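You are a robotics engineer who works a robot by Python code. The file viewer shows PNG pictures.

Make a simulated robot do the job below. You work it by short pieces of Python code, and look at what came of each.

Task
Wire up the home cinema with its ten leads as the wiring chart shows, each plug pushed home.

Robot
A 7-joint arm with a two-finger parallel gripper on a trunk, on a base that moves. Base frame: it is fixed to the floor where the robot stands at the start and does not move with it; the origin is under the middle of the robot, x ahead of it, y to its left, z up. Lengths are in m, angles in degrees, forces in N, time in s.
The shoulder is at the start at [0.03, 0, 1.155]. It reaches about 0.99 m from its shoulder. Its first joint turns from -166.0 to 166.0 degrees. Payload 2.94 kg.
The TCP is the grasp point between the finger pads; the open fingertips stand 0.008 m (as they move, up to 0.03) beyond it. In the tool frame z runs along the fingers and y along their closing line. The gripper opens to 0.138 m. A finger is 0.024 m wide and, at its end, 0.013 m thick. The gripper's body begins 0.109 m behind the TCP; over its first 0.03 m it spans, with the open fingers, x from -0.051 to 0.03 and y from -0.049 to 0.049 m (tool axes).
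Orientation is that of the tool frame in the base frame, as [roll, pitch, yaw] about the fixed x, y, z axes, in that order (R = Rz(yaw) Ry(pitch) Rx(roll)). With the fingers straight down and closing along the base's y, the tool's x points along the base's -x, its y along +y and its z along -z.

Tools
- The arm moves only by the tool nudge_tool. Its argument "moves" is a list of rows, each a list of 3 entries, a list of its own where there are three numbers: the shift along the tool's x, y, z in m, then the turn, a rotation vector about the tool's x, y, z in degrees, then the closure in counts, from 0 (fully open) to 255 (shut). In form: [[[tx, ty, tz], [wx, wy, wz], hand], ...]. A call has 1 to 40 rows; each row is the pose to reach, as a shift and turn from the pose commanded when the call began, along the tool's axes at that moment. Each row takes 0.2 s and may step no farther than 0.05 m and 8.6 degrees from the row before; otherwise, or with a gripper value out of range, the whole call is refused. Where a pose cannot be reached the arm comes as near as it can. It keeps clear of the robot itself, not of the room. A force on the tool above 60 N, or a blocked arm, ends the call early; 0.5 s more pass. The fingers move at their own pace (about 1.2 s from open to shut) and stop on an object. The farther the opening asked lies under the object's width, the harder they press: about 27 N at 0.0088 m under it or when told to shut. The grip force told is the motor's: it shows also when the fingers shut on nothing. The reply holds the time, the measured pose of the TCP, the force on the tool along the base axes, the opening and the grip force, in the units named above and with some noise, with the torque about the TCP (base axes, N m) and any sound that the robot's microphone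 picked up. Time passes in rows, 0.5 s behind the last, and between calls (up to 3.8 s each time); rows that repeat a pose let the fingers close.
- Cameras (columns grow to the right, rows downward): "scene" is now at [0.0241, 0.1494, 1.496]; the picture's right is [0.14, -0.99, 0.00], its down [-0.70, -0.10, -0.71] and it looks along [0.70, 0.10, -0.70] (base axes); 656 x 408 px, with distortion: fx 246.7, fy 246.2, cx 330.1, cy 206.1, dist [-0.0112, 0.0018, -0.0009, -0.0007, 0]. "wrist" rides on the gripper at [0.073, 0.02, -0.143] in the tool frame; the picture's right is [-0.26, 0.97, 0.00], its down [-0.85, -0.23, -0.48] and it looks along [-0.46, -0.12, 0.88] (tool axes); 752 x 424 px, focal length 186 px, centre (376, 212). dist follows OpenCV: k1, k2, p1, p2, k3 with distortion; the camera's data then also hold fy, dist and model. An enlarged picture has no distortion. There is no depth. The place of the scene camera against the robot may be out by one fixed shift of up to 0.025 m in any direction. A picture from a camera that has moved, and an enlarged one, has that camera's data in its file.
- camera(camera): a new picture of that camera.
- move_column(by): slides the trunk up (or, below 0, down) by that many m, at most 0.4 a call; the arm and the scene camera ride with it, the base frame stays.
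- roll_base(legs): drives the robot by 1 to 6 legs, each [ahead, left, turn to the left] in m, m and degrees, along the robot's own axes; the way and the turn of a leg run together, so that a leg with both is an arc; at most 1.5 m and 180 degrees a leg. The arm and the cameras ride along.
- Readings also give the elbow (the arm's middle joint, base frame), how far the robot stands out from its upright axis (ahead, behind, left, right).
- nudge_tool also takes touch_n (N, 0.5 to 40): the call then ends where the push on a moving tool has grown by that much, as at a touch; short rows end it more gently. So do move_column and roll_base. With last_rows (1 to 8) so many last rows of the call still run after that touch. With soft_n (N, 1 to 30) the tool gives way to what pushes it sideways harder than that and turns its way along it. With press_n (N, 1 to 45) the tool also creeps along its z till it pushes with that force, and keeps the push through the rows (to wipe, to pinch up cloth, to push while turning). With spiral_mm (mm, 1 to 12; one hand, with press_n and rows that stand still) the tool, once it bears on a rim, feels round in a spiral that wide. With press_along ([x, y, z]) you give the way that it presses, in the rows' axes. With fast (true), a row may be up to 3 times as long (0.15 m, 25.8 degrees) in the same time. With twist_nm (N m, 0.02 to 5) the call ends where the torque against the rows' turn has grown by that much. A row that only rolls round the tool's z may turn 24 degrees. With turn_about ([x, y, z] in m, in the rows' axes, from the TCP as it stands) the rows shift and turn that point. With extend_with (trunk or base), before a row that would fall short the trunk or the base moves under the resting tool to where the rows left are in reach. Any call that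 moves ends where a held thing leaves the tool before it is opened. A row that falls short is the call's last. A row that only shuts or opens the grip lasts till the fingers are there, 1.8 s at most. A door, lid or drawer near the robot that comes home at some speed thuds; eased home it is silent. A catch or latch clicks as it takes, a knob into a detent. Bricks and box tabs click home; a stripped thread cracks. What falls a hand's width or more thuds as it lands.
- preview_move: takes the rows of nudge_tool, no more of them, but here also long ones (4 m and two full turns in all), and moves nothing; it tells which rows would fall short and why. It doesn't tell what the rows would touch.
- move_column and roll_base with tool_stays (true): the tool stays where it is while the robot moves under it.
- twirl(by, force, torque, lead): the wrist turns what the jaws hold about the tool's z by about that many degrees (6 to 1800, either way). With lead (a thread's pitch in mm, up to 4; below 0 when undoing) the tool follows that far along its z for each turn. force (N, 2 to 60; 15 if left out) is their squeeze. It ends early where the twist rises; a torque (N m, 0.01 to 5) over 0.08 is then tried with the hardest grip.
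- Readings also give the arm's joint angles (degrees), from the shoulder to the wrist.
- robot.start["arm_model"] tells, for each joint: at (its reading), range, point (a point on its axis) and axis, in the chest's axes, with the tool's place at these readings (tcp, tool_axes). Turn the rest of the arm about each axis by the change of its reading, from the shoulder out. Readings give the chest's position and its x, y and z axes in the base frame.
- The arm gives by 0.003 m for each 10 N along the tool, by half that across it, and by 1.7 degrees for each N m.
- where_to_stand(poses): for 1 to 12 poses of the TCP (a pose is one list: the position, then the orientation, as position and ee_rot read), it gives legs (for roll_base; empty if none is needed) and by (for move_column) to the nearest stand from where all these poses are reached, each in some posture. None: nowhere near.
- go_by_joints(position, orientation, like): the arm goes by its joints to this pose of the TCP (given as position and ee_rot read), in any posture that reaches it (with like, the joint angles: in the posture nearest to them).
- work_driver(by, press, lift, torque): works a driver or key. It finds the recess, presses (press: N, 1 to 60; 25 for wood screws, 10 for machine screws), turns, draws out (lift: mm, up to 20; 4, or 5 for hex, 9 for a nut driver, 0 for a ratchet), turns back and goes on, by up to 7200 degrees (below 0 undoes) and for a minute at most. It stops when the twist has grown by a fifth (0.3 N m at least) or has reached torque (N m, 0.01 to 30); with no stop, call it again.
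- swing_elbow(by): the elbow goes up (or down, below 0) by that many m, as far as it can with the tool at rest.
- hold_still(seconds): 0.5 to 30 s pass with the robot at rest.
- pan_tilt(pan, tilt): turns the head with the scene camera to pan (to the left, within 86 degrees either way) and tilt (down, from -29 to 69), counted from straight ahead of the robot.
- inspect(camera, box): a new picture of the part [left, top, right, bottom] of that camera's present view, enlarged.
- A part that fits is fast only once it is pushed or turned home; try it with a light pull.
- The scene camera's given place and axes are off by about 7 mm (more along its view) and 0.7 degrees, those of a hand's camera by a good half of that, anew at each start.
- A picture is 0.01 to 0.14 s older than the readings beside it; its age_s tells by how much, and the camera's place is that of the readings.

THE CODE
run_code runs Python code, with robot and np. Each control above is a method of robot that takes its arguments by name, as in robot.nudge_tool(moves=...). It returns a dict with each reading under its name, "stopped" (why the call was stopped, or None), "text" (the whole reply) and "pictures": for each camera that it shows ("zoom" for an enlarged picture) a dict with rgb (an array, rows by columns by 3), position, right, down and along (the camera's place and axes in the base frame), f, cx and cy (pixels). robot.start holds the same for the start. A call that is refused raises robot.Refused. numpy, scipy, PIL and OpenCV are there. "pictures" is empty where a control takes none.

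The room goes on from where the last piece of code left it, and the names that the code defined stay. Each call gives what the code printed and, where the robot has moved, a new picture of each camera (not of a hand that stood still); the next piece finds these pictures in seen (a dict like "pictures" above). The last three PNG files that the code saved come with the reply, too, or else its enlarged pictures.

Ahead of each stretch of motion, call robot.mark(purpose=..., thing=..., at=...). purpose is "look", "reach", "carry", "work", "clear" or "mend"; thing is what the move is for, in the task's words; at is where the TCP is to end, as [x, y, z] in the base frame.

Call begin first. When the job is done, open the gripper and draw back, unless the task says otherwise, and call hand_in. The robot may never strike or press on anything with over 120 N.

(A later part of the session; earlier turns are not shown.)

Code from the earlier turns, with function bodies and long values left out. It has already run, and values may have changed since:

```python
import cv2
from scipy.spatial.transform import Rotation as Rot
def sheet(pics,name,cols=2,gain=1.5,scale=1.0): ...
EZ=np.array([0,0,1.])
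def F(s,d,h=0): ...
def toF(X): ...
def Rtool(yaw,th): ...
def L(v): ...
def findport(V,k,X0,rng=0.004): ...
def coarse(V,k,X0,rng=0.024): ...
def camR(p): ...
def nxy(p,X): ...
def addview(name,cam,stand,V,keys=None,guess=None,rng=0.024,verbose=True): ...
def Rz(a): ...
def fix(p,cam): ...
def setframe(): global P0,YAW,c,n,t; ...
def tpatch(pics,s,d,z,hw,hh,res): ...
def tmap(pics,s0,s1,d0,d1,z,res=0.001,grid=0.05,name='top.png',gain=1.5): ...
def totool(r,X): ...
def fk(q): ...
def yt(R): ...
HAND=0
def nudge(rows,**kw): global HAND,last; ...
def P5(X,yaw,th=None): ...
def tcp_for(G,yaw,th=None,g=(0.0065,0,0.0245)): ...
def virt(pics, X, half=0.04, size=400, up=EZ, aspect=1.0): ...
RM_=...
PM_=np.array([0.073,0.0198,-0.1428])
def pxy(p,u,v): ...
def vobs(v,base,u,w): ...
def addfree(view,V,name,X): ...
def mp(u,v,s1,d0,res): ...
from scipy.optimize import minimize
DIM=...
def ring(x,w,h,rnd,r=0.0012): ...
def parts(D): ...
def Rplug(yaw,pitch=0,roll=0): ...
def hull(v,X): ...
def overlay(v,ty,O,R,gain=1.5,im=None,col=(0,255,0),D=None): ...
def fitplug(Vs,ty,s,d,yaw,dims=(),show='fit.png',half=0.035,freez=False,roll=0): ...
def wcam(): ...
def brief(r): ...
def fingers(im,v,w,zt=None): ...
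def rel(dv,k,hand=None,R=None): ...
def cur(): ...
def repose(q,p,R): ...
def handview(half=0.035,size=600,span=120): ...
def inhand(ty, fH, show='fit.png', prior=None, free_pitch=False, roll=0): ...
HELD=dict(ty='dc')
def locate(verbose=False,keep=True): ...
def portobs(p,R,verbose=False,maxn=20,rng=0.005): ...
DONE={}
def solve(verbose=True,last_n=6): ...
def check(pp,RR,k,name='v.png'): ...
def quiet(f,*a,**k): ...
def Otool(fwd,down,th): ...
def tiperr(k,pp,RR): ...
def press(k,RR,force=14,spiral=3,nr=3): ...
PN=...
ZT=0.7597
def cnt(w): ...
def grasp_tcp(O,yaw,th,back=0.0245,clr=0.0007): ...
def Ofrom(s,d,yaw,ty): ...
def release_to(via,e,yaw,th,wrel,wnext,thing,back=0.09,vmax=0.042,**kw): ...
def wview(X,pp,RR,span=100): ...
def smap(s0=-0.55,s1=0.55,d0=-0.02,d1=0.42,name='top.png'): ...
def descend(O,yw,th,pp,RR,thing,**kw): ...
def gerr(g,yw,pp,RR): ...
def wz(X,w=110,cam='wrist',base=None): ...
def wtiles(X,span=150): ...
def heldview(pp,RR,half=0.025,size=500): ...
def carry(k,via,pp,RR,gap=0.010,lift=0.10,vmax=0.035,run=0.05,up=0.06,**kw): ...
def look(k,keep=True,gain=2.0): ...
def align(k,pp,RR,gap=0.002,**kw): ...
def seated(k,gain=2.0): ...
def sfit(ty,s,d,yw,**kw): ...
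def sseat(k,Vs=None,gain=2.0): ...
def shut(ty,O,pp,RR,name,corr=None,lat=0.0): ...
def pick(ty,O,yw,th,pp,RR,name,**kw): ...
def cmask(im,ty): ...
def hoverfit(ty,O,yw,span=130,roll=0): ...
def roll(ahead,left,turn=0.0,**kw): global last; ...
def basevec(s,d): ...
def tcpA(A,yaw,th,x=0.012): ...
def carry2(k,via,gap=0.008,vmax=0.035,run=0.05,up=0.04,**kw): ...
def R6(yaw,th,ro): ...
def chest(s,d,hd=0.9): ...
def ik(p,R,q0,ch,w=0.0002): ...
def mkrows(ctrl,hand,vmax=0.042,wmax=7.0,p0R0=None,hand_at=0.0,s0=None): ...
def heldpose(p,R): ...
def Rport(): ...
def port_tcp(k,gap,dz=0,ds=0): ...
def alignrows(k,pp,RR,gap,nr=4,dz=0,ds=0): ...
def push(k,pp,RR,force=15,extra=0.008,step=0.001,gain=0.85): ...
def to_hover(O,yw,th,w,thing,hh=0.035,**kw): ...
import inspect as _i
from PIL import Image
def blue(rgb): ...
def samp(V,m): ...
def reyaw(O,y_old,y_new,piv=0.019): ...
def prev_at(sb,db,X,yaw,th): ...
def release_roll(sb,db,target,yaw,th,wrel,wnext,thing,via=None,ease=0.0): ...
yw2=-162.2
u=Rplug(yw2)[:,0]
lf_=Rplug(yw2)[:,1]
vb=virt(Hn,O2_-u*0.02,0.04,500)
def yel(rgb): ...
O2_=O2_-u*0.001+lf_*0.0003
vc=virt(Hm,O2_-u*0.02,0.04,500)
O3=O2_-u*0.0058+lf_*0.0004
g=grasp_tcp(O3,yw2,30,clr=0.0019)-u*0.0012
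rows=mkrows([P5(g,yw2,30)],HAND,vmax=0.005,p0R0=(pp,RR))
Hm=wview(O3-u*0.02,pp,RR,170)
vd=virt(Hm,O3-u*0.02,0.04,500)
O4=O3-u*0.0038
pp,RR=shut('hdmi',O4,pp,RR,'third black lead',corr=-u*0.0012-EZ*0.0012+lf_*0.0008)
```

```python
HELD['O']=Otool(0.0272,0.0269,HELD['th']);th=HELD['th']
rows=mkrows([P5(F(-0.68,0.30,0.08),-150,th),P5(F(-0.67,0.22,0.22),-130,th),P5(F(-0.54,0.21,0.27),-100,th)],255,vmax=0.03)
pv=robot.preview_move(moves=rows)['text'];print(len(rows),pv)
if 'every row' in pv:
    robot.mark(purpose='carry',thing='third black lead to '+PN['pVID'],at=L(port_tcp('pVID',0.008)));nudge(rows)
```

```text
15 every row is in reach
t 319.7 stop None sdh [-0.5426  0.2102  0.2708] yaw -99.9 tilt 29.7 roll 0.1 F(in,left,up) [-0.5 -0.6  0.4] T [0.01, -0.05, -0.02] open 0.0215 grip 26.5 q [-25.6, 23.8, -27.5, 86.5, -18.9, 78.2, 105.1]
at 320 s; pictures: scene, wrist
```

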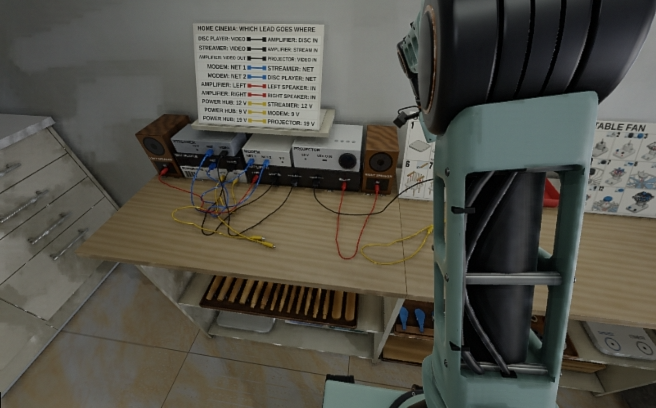

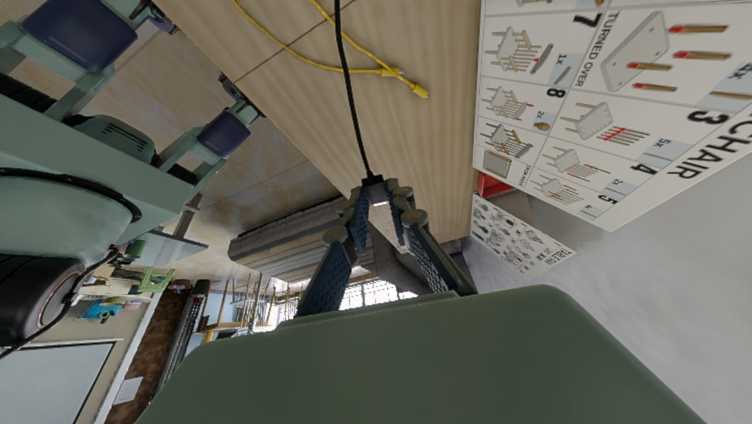

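```python
r=carry2('pVID',[P5(F(-0.40,0.24,0.30),-70,th),P5(F(-0.22,0.25,0.27),-15,th)],gap=0.010,vmax=0.036)
if r: pp,RR=r
T=smap(-0.8,0.1)
```

```text
20 every row is in reach
t 324.3 stop None sdh [-0.1955  0.0454  0.1575] yaw -0.3 tilt 30.5 roll -0.2 F(in,left,up) [ 0.7  0.6 -0.5] T [0.0, -0.03, 0.01] open 0.0215 grip 27.1 q [-27.3, 38.5, -0.4, 79.0, -22.9, 37.5, 43.1]
locate 3 ports, shift sdh [-0.2  0.6 -0.4] rot [-0.02  0.01  0.05] max res 0.08 mm
tip-port sdh mm [-0.1 10.2 -3.5] plug yaw/pitch/roll [-0.3  0.1 -0.2]
at 324 s; pictures: scene, wrist, v.png, top.png
```

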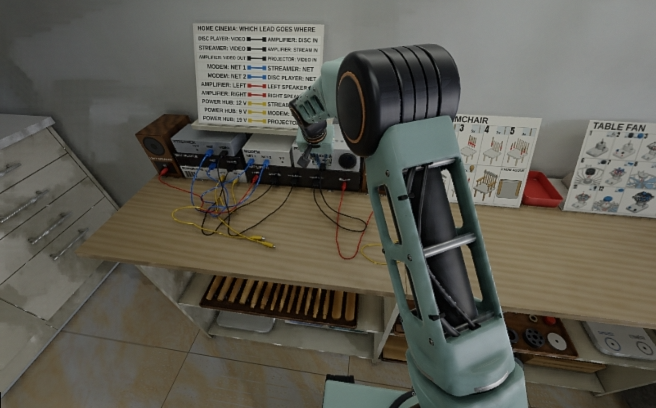

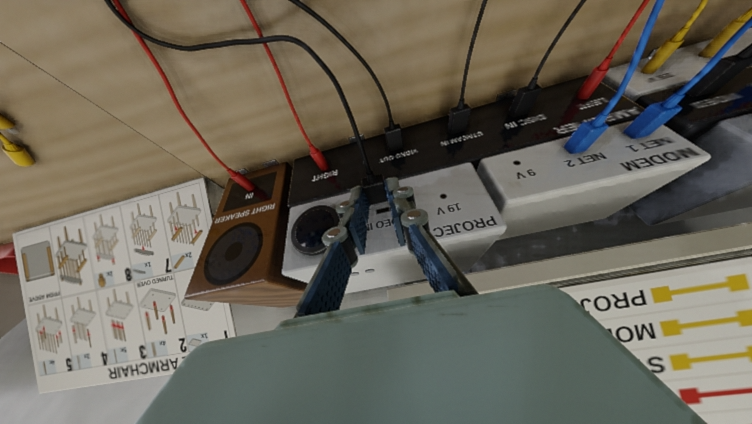

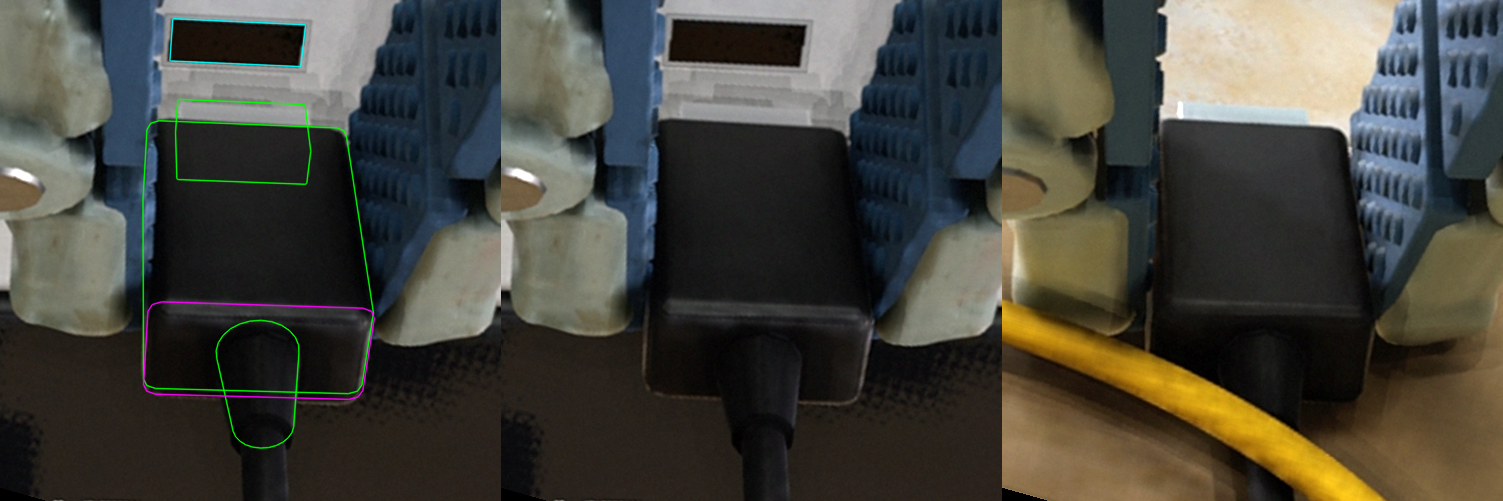

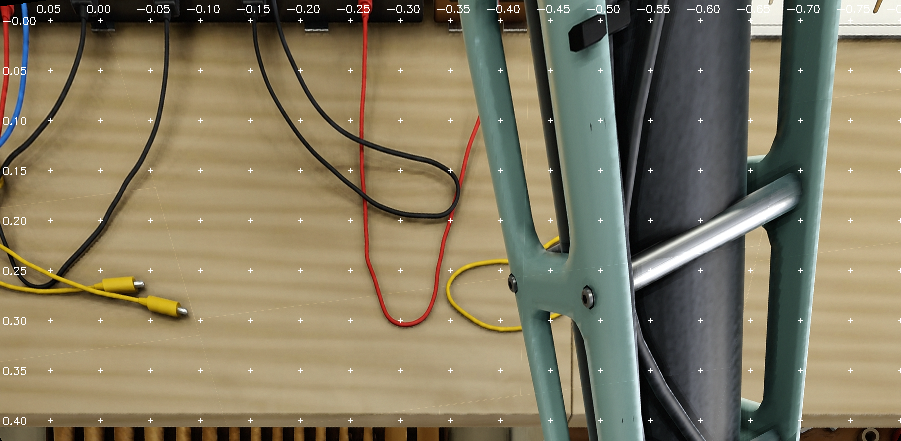

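```python
HELD['O'][1]=-0.0001
push('pVID',pp,RR,gain=0.92)
pp,RR=seated('pVID')
Hy=wview(F(-0.59,0.13,0.005),pp,RR,80)
tmap(Hy,-0.7,-0.5,0.04,0.24,ZT+0.006,res=0.0004,grid=0.02,name='fit.png')
```

```text
t 329.7 stop stopped in row 23: the force on the tool changed by as much as was asked; the commanded pose now lies on the row's line, as far along as the tool got sdh [-0.1944  0.0258  0.1619] yaw -0.1 tilt 29.7 roll -0.4 F(in,left,up) [-4.8 -0.4  0.2] T [-0.01, 0.08, 0.02] open 0.0215 grip 27.1 q [-25.6, 41.6, 0.8, 72.7, -21.5, 41.0, 40.1]
  > heard: snap
  > stopped in row 23: the force on the tool changed by as much as was asked; the commanded pose now lies on the row's line, as far along as the tool got
locate 2 ports, shift sdh [-1.   0.1 -1.8] rot [-0.    0.   -0.02] max res 0.04 mm
tip-port sdh mm [ 0.1 -9.4 -0.9] plug yaw/pitch/roll [-0.2 -0.6 -0.4]
seated plug would be in hand at [ 0.0263 -0.0002 -0.0261] assumed [ 0.0272 -0.0001 -0.0269]
at 330 s; pictures: scene, wrist, v.png, fit.png
```

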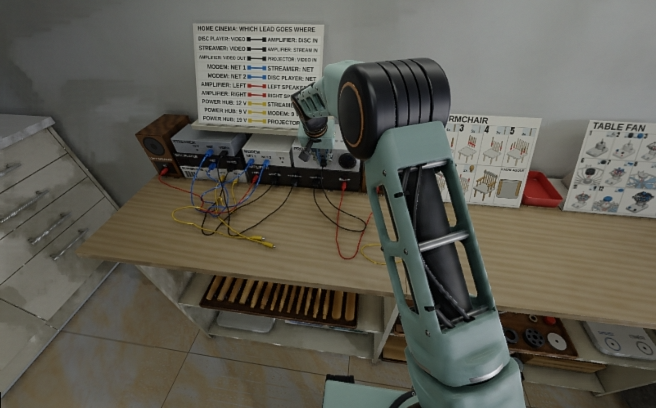

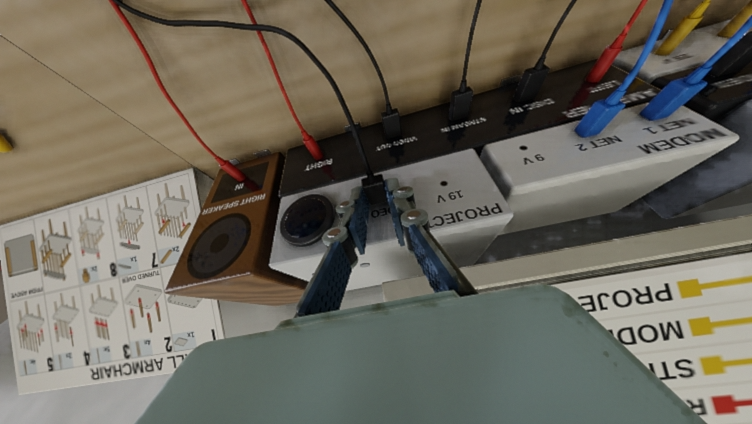

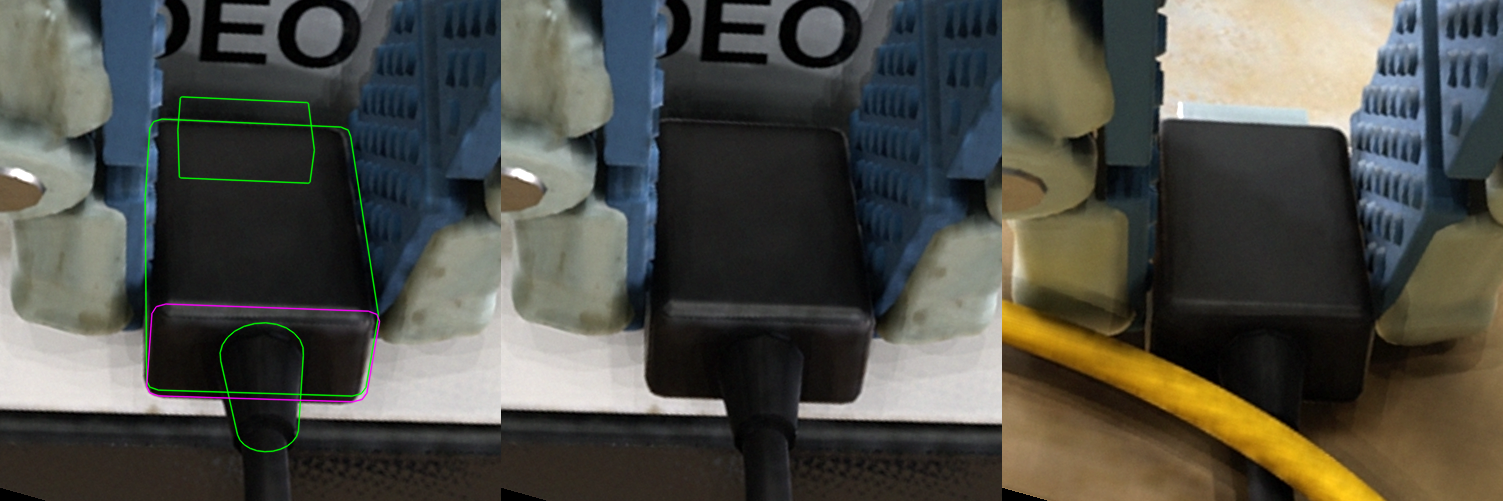

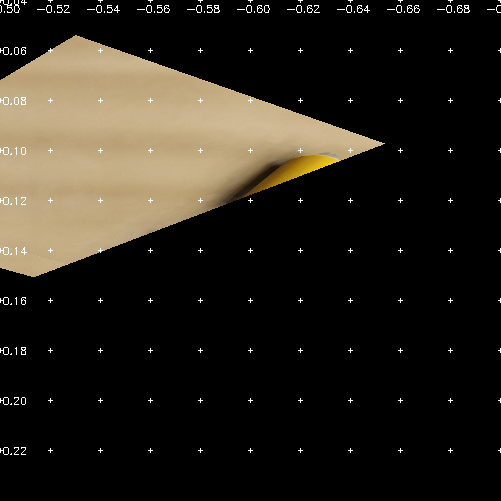

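```python
DONE['pVID']='KR2'
Rt=Rtool(YAW-99.9,29.7);pt=F(-0.5426,0.2102,0.2708)
def bp(uv,h=0.006):
    r=Rt@RM_@np.array([(uv[0]-376)/186,(uv[1]-212)/186,1]);c=pt+Rt@PM_
    return toF(c+r*(ZT+h-c[2])/r[2])[:2]
for nm,uv in dict(A_rear=(380,72),A_front=(397,71),A_tip=(403,72),B_rear=(412,86),B_front=(426,95),c1=(385,65),c2=(340,32),c3=(305,60),c4=(345,71)).items(): print(nm,bp(uv))
```

```text
A_rear [-0.5554  0.1708]
A_front [-0.5665  0.1449]
A_tip [-0.5723  0.1362]
B_rear [-0.5998  0.1274]
B_front [-0.6266  0.1071]
c1 [-0.5501  0.16  ]
c2 [-0.4871  0.2034]
c3 [-0.4916  0.2671]
c4 [-0.5295  0.221 ]
at 330 s; pictures: none, as the robot has not moved
```

```python
yb=-53.0;OB=F(-0.613,0.1172,0.0065)+Rplug(yb)[:,0]*0.015
e=grasp_tcp(OB,yb,30)+EZ*0.04
ok=release_to([P5(F(-0.42,0.16,0.24),-30,30)],e,yb,30,0.031,0.026,'third yellow lead',back=0.05)
if ok:
    pp,RR,O,yw=hoverfit('dc',OB,yb,span=200)
    sheet(sseat('pVID')+sseat('aOUT'),'seat.png',gain=1,cols=4)
```

```text
17 every row is in reach
t 330.2 stop None sdh [-0.196   0.0246  0.1617] yaw -0.2 tilt 30.2 roll -0.4 F(in,left,up) [-1.7 -0.3  0.5] T [-0.02, 0.0, 0.05] open 0.0308 grip 0.0 q [-25.7, 41.4, 0.6, 73.2, -21.8, 40.2, 40.4]
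  > mean force: [-2.06, -0.68, -0.21]
t 333.9 stop None sdh [-0.6035  0.1236  0.0686] yaw -52.9 tilt 30.0 roll 0.4 F(in,left,up) [ 0.1  0.7 -0.2] T [-0.01, -0.05, 0.0] open 0.0262 grip 0.0 q [-13.4, 36.2, -23.3, 104.2, -22.9, 23.3, 70.0]
no ports
dc centre [-0.6174  0.1163  0.0065] yaw -54.9 {}
at 334 s; pictures: scene, wrist, fit.png, seat.png
```

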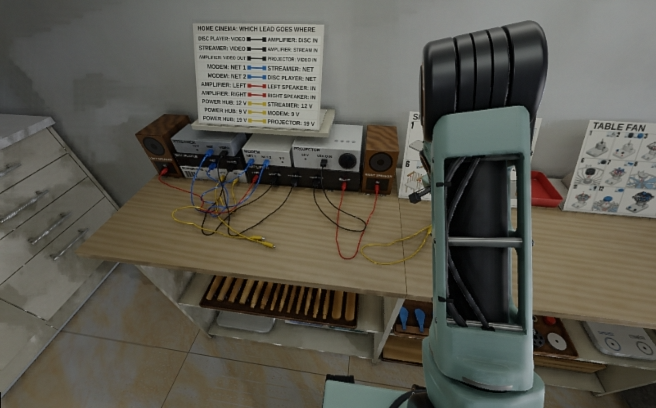

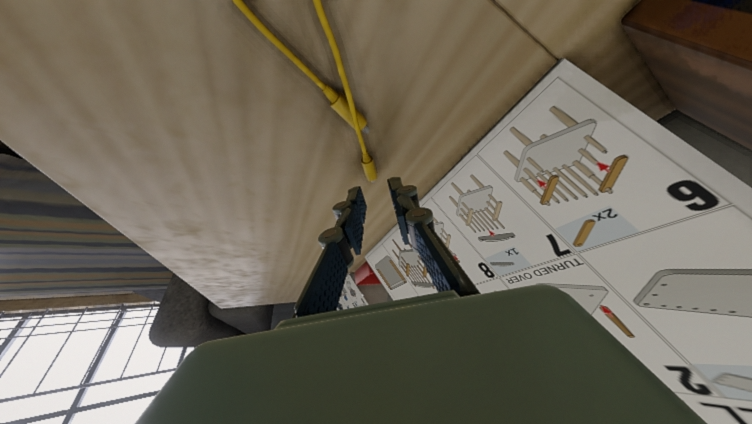

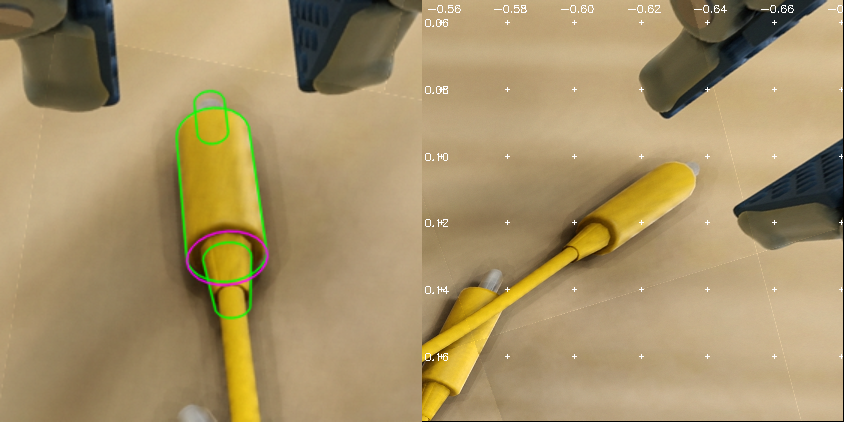

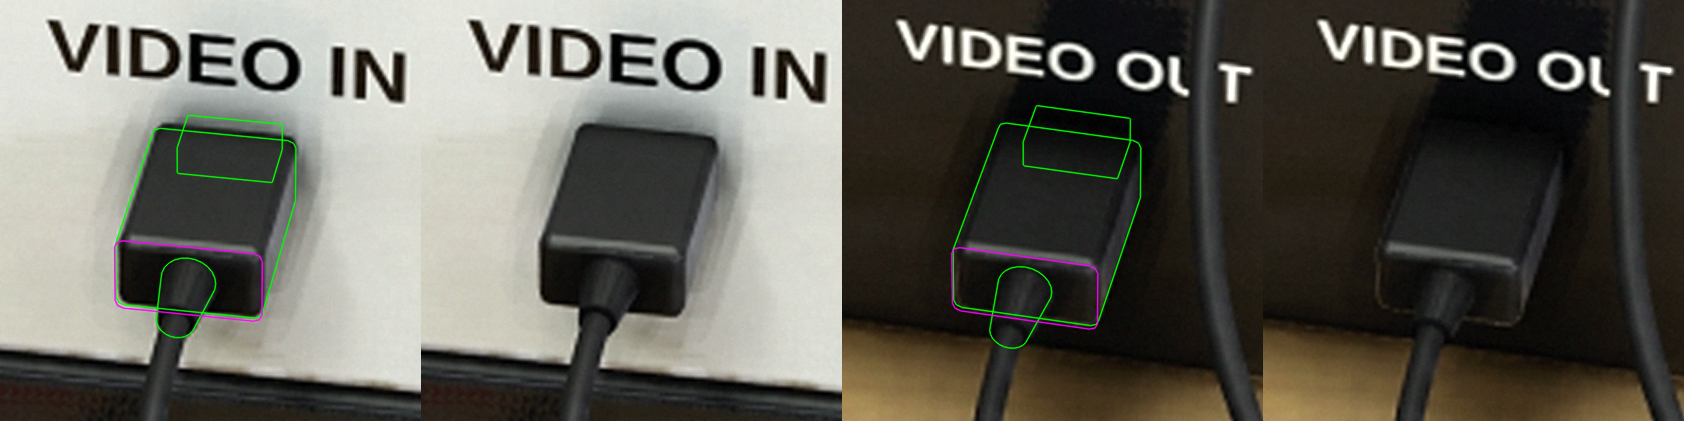

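```python
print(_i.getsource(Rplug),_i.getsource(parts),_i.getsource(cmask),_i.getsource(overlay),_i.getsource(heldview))
def fitpitch(vs,ty,O,yw,ph0=0,fixp=False):
    D=DIM[ty];ms=[cmask(v['rgb'],ty) for v in vs];u=Rplug(yw)[:,0];l=Rplug(yw)[:,1]
    def pose(x):
        ph=ph0+(0 if fixp else x[3]*2);R=Rplug(yw+x[2]*2)@Rot.from_euler('y',ph,degrees=True).as_matrix()
        o=O+u*x[0]*0.001+l*x[1]*0.001;o=np.r_[o[:2],ZT+D['h']/2+max(0,-np.sin(np.radians(ph))*D['L'])];return o,R,ph
    def rend(v,x):
        o,R,_=pose(x);im=np.zeros(v['rgb'].shape[:2],np.uint8)
        for k,P in parts(D).items():
            if k!='tip': cv2.fillConvexPoly(im,hull(v,o+P@R.T),255,cv2.LINE_AA,4)
        return im.astype(np.float32)/255
    cost=lambda x:sum(((1-2*m)*rend(v,x)).sum() for v,m in zip(vs,ms))
    x=np.zeros(4)
    for st in(2,0.7): x=minimize(cost,x,method='Nelder-Mead',options=dict(initial_simplex=np.vstack([x,x+st*np.eye(4)]),xatol=0.03,fatol=0.5)).x
    o,R,ph=pose(x);print('front',toF(o),'yaw %.1f pitch down %.1f'%(yw+x[2]*2,ph));return o,R,yw+x[2]*2,ph
Hq=wview(O-Rplug(yw)[:,0]*0.015,pp,RR,100);vq=virt(Hq,O-Rplug(yw)[:,0]*0.017,0.024,500)
ims=[]
for ph in (0,3,6):
    o_,R_,y_,p_=fitpitch([vq],'dc',O,yw,ph,True);ims.append(overlay(vq,'dc',o_,R_,gain=1.5))
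o_,R_,y_,p_=fitpitch([vq],'dc',O,yw,4)
sheet(ims,'fit.png',gain=1,cols=3)
```

```text
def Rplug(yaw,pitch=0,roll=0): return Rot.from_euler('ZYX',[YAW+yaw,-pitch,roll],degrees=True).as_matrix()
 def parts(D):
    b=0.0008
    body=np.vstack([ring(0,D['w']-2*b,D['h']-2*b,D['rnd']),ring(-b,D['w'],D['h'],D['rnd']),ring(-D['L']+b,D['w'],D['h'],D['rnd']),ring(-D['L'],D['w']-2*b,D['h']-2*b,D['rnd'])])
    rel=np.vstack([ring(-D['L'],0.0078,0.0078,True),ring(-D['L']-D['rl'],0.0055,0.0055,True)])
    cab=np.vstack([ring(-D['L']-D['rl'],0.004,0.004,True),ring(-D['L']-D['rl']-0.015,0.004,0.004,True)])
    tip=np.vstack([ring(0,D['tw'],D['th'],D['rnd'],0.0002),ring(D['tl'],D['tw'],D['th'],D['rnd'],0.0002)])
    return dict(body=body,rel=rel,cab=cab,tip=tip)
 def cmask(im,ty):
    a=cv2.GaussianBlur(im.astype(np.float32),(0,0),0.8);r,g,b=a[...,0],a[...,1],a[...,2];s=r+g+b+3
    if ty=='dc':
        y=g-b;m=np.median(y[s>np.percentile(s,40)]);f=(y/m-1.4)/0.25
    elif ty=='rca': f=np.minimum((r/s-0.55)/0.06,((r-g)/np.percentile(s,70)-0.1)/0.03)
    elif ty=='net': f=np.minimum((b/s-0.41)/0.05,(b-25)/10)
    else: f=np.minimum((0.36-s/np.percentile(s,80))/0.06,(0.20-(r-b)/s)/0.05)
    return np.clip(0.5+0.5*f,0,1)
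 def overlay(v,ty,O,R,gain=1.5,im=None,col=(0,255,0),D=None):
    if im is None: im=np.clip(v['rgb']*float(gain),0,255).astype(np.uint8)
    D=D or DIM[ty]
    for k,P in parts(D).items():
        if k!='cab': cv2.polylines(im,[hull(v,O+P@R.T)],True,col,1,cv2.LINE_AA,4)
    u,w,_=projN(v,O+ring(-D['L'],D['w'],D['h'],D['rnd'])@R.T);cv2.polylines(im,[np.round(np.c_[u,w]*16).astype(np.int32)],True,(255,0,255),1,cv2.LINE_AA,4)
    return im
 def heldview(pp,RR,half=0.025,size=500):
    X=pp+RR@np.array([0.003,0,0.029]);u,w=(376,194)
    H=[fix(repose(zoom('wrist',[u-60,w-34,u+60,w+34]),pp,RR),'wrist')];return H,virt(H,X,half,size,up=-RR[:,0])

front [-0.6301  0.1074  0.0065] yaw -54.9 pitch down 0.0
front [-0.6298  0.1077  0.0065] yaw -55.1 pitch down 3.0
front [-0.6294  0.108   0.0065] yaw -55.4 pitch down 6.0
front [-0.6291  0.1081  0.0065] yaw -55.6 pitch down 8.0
at 334 s; pictures: fit.png
```

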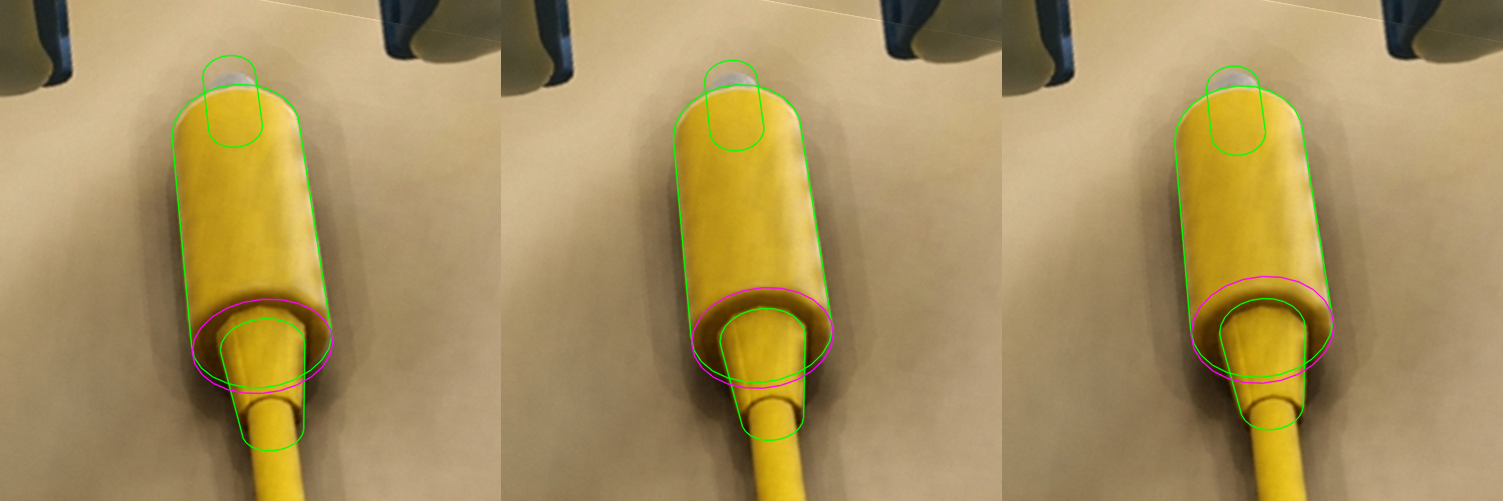

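```python
o_,R_,y_,p_=fitpitch([vq],'dc',O,yw,5,True)
pp,RR=pick('dc',o_,y_,28,pp,RR,'third yellow lead',clr=0.0018)
if 'ref' in HELD and HELD['ty']=='dc':
    tht=HELD['th'];H,v=heldview(pp,RR);ims=[]
    for ph in (0,2.5,5):
        HELD['th']=tht+ph;ims.append(overlay(v,'dc',*heldpose(pp,RR),gain=1.7))
    sheet(ims,'v.png',gain=1,cols=3)
```

```text
front [-0.6295  0.1079  0.0065] yaw -55.3 pitch down 5.0
t 335.1 stop None sdh [-0.6064  0.1225  0.0337] yaw -55.1 tilt 28.2 roll 0.3 F(in,left,up) [-0.5 -0.3  0.2] T [0.0, 0.04, 0.01] open 0.0262 grip 0.0 q [-11.4, 40.7, -21.9, 102.2, -20.6, 22.6, 70.5]
no ports
grasp err (along,left,up) mm [0.2 1.1 0.6] A over table 2.5
t 335.9 stop None sdh [-0.6065  0.1225  0.0338] yaw -55.1 tilt 28.2 roll 0.3 F(in,left,up) [ 0.3 -0.6  0.4] T [-0.02, 0.0, -0.01] open 0.013 grip 26.9 q [-11.4, 40.7, -21.9, 102.2, -20.6, 22.6, 70.5]
  > mean force: [0.26, -0.05, -0.03]
no ports
held fwd/down [ 0.0273  0.     -0.0273] 28.151983257022508
at 336 s; pictures: scene, wrist, v.png
```

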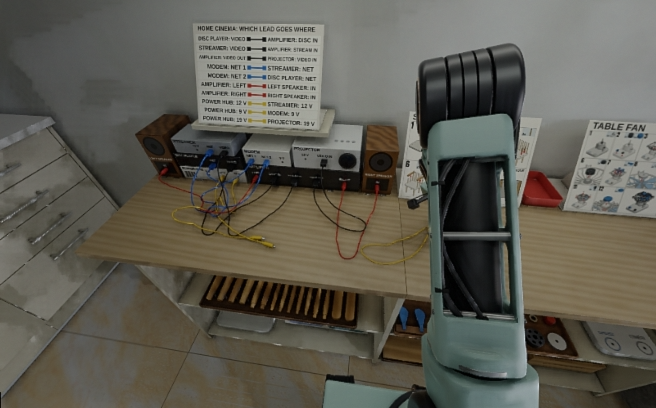

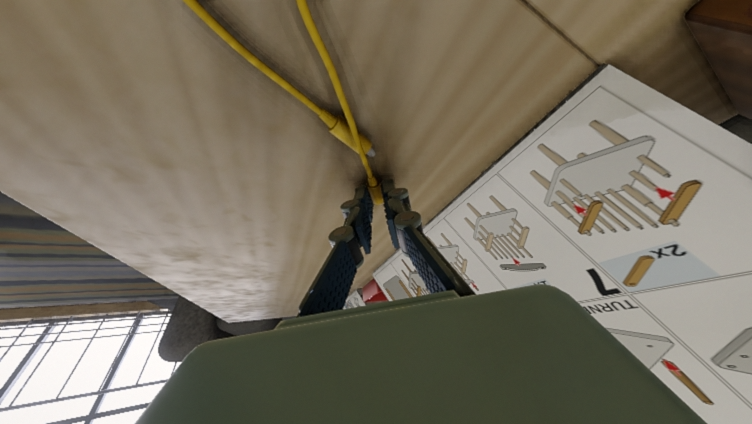

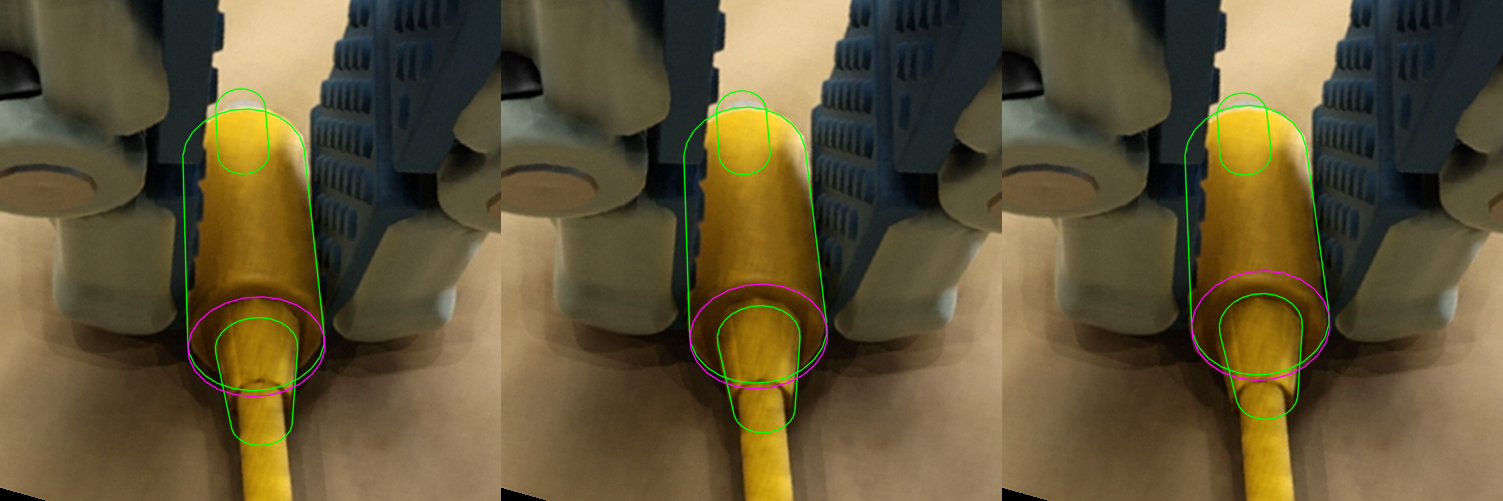

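```python
th=HELD['th'];print(th,Rtool(0,th)@HELD['O'])
r=carry2('m9',[P5(F(-0.60,0.12,0.20),-50,29),P5(F(-0.42,0.13,0.30),-20,th),P5(F(-0.15,0.16,0.25),5,th)],gap=0.010,vmax=0.036,run=0.04,up=0.04)
if r: pp,RR=r
T=smap(-0.8,0.1)
```

```text
33.15198325702251 [ 0.0296  0.     -0.0248]
24 every row is in reach
t 341.2 stop None sdh [-0.0431  0.0457  0.1364] yaw -0.0 tilt 33.3 roll -0.2 F(in,left,up) [-0.2 -0.5 -0.7] T [-0.01, -0.02, -0.02] open 0.013 grip 27.2 q [-39.5, 53.9, -0.3, 55.5, -28.3, 47.7, 55.1]
locate 2 ports, shift sdh [-0.4  0.2 -0.4] rot [ 0.05 -0.   -0.04] max res 0.02 mm
tip-port sdh mm [-1.6  8.3 -2.5] plug yaw/pitch/roll [-0.1  0.1 -0.2]
at 341 s; pictures: scene, wrist, v.png, top.png
```

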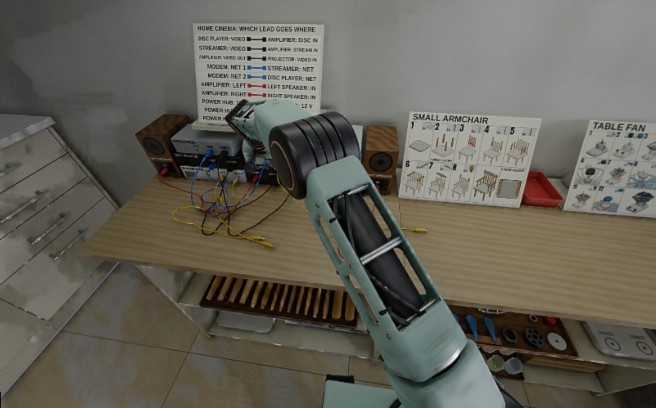

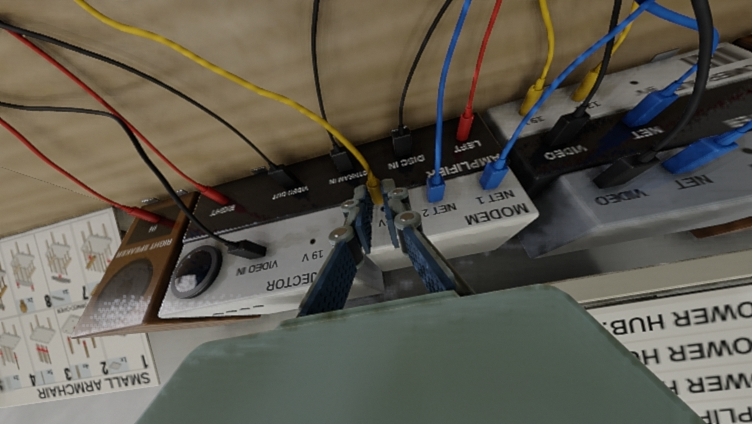

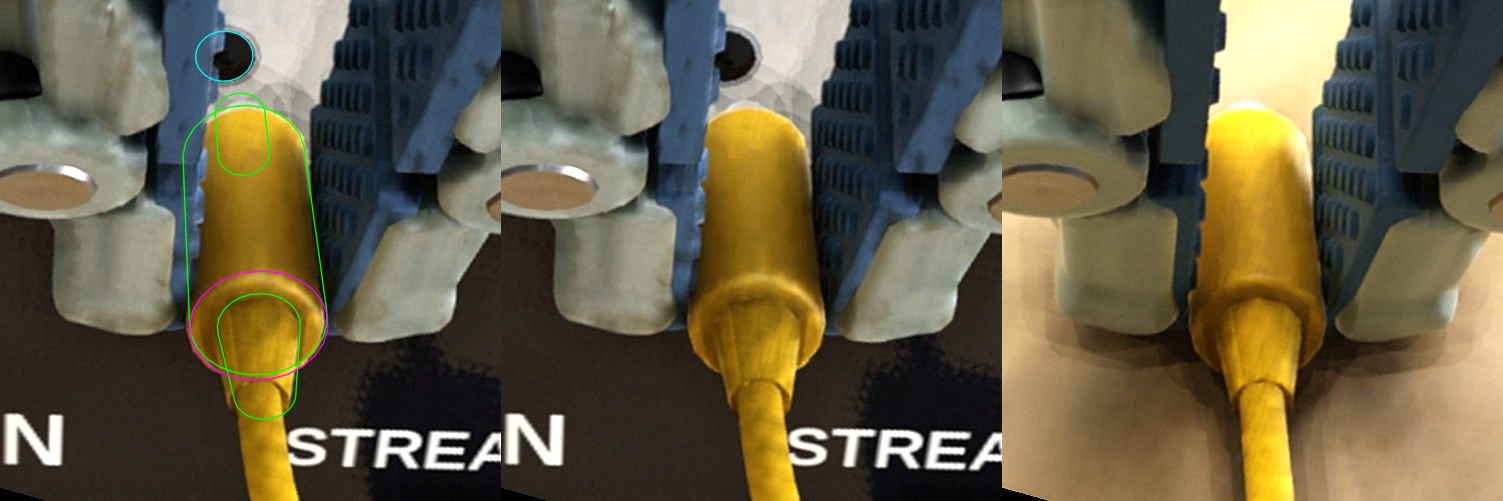

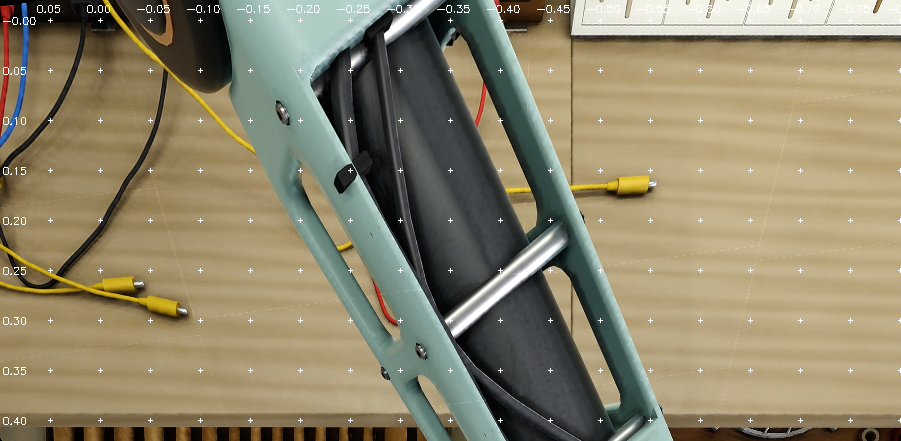

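```python
HELD['O']=Otool(0.0296,0.0251,th)
push('m9',pp,RR,gain=0.92)
pp,RR=seated('m9')
OA,ya=sfit('dc',-0.532,0.165,-88,show='f1.png')
```

```text
t 346.1 stop stopped in row 22: the force on the tool changed by as much as was asked; the commanded pose now lies on the row's line, as far along as the tool got sdh [-0.0412  0.0285  0.1404] yaw -0.1 tilt 32.7 roll -0.4 F(in,left,up) [-3.3 -1.1  0.3] T [0.0, 0.06, -0.02] open 0.013 grip 26.9 q [-38.2, 57.7, 0.8, 47.4, -27.1, 51.8, 51.8]
  > heard: snap
  > stopped in row 22: the force on the tool changed by as much as was asked; the commanded pose now lies on the row's line, as far along as the tool got
locate 2 ports, shift sdh [-0.3  0.7 -1. ] rot [ 0.02  0.   -0.02] max res 0.02 mm
tip-port sdh mm [ 0.2 -8.2  0.3] plug yaw/pitch/roll [-0.2 -0.4 -0.4]
seated plug would be in hand at [ 0.0294 -0.0003 -0.0254] assumed [ 0.0296  0.     -0.0251]
dc centre [-0.5229  0.1655  0.0065] yaw -87.6 {}
at 346 s; pictures: scene, wrist, v.png, f1.png
```

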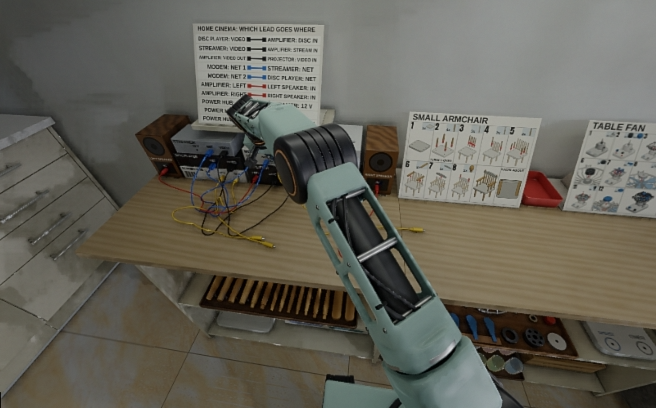

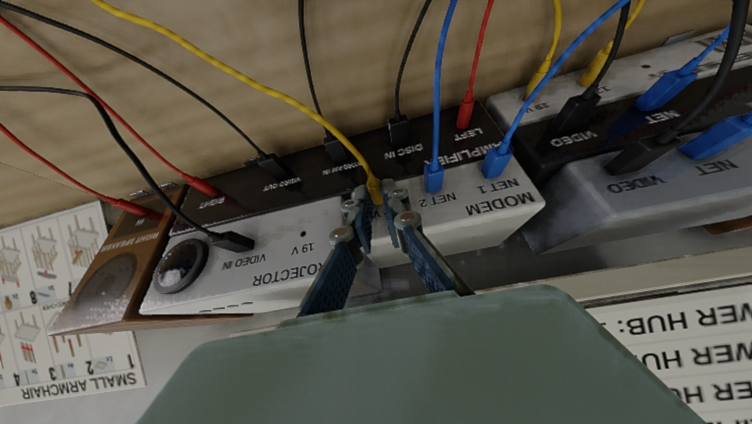

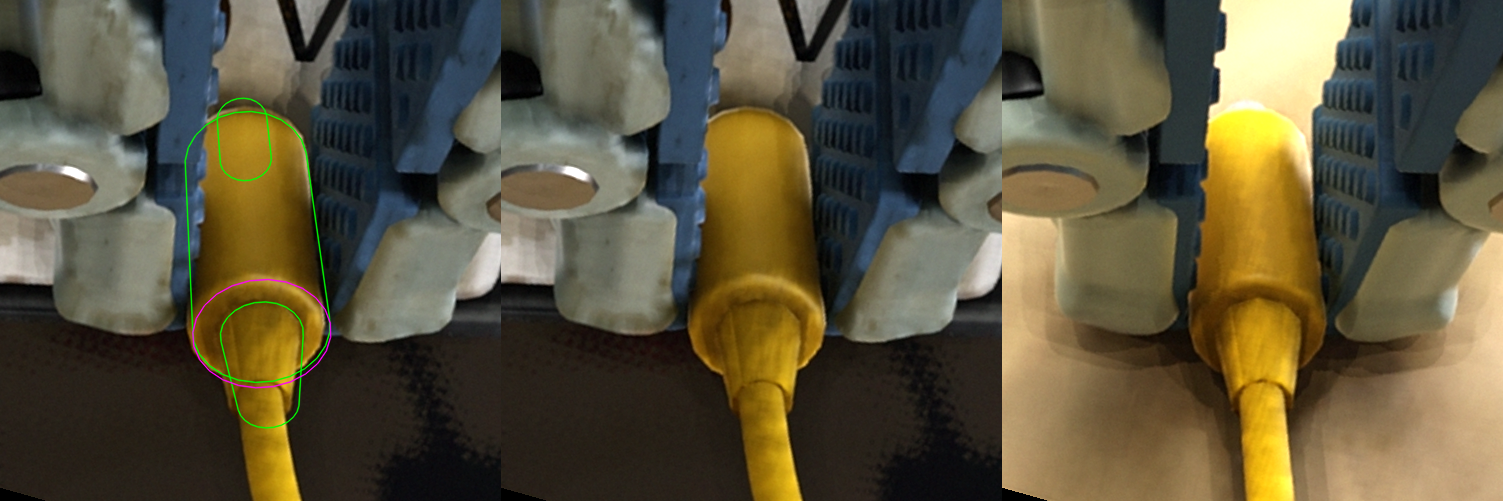

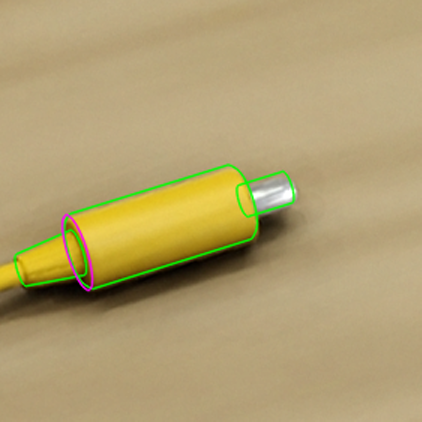

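```python
DONE['m9']='YR_B'
e=grasp_tcp(OA,ya,30)+EZ*0.035
ok=release_to([P5(F(-0.30,0.17,0.25),-45,30)],e,ya,30,0.022,0.025,'third yellow lead',back=0.05)
if ok:
    pp,RR,O,yw=hoverfit('dc',OA,ya,span=130)
    sheet(sseat('m9')+sseat('RS'),'seat.png',gain=1,cols=4)
```

```text
19 every row is in reach
t 347.1 stop None sdh [-0.041   0.0288  0.14  ] yaw -0.0 tilt 32.9 roll -0.4 F(in,left,up) [0.  0.3 0.3] T [-0.02, 0.0, -0.01] open 0.0216 grip 0.1 q [-38.3, 57.5, 0.7, 47.9, -27.2, 51.5, 51.9]
  > mean force: [0.14, -0.39, -0.15]
t 351.1 stop None sdh [-0.5081  0.1653  0.0634] yaw -87.5 tilt 30.1 roll 0.2 F(in,left,up) [0.4 0.9 0.2] T [-0.02, -0.01, 0.0] open 0.0249 grip 0.1 q [-27.7, 42.5, -26.0, 94.8, -16.6, 49.9, 106.8]
no ports
dc centre [-0.5245  0.1661  0.0065] yaw -87.3 {}
at 351 s; pictures: scene, wrist, fit.png, seat.png
```

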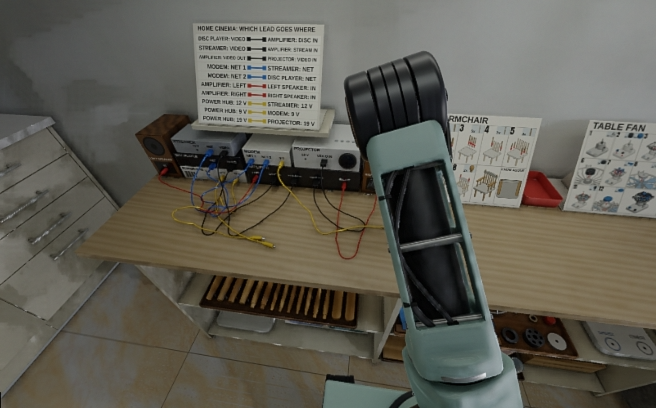

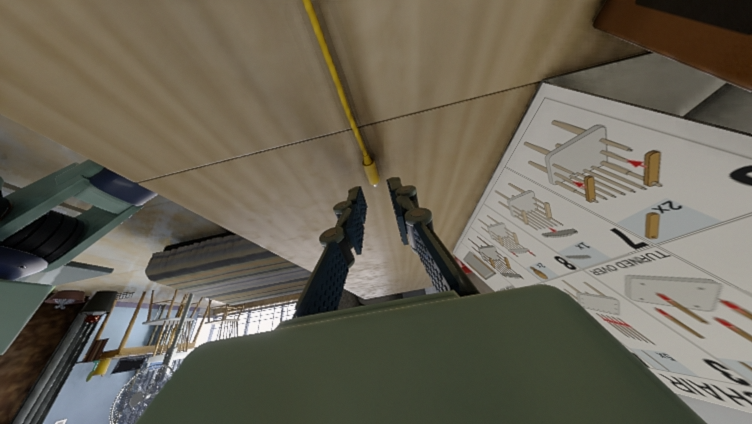

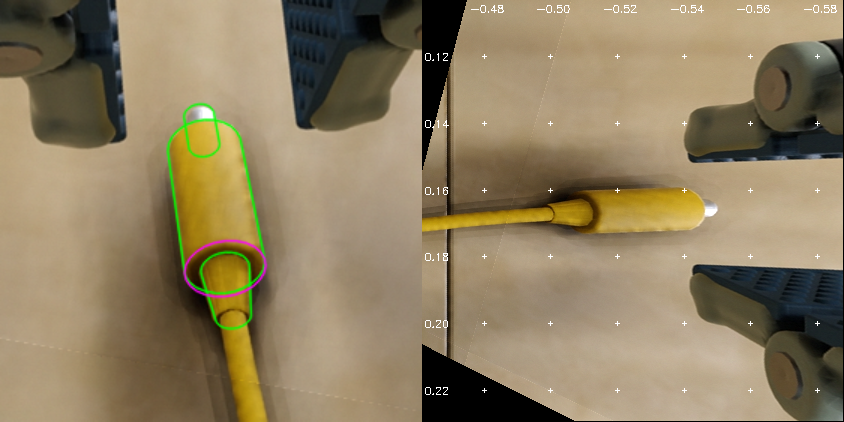

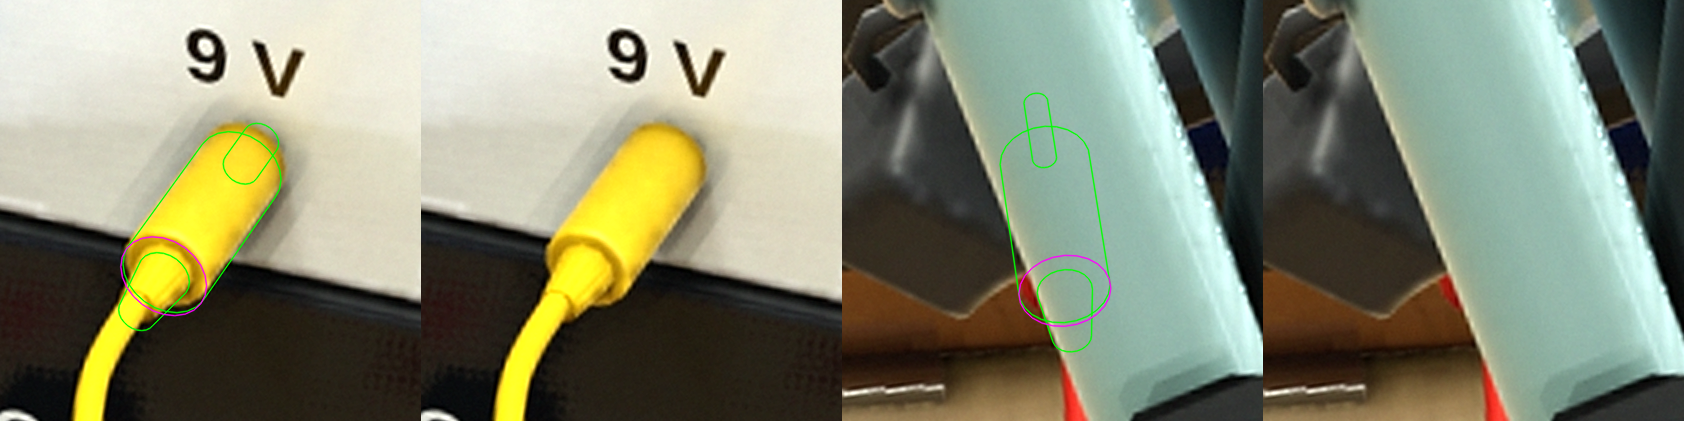

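```python
O=O+Rplug(yw)[:,0]*0.0003
pp,RR=pick('dc',O,yw,30,pp,RR,'third yellow lead',clr=0.0016)
T=smap(-0.45,0.5)
Z=wz(F(0.2,0.1,0.05),130,'scene');Image.fromarray(np.clip(Z['rgb']*1.4,0,255).astype(np.uint8)).resize((1312,824)).save('s.png')
```

```text
t 352.2 stop None sdh [-0.511   0.1668  0.0319] yaw -87.4 tilt 29.5 roll 0.0 F(in,left,up) [-1.  -0.4  0.3] T [0.01, 0.02, 0.0] open 0.0249 grip 0.3 q [-25.8, 45.0, -24.0, 95.6, -17.5, 46.5, 108.7]
no ports
grasp err (along,left,up) mm [-0.3  0.  -0.8] A over table 0.8
t 353.0 stop None sdh [-0.5109  0.1667  0.0319] yaw -87.4 tilt 29.5 roll 0.0 F(in,left,up) [ 0.4  0.6 -0.7] T [-0.01, -0.01, -0.02] open 0.0127 grip 27.3 q [-25.8, 45.0, -24.0, 95.6, -17.5, 46.5, 108.7]
  > mean force: [0.36, -0.02, 0.31]
no ports
held fwd/down [ 0.0289  0.     -0.0254] 29.503931971692133
at 353 s; pictures: scene, wrist, v.png, top.png, s.png
```

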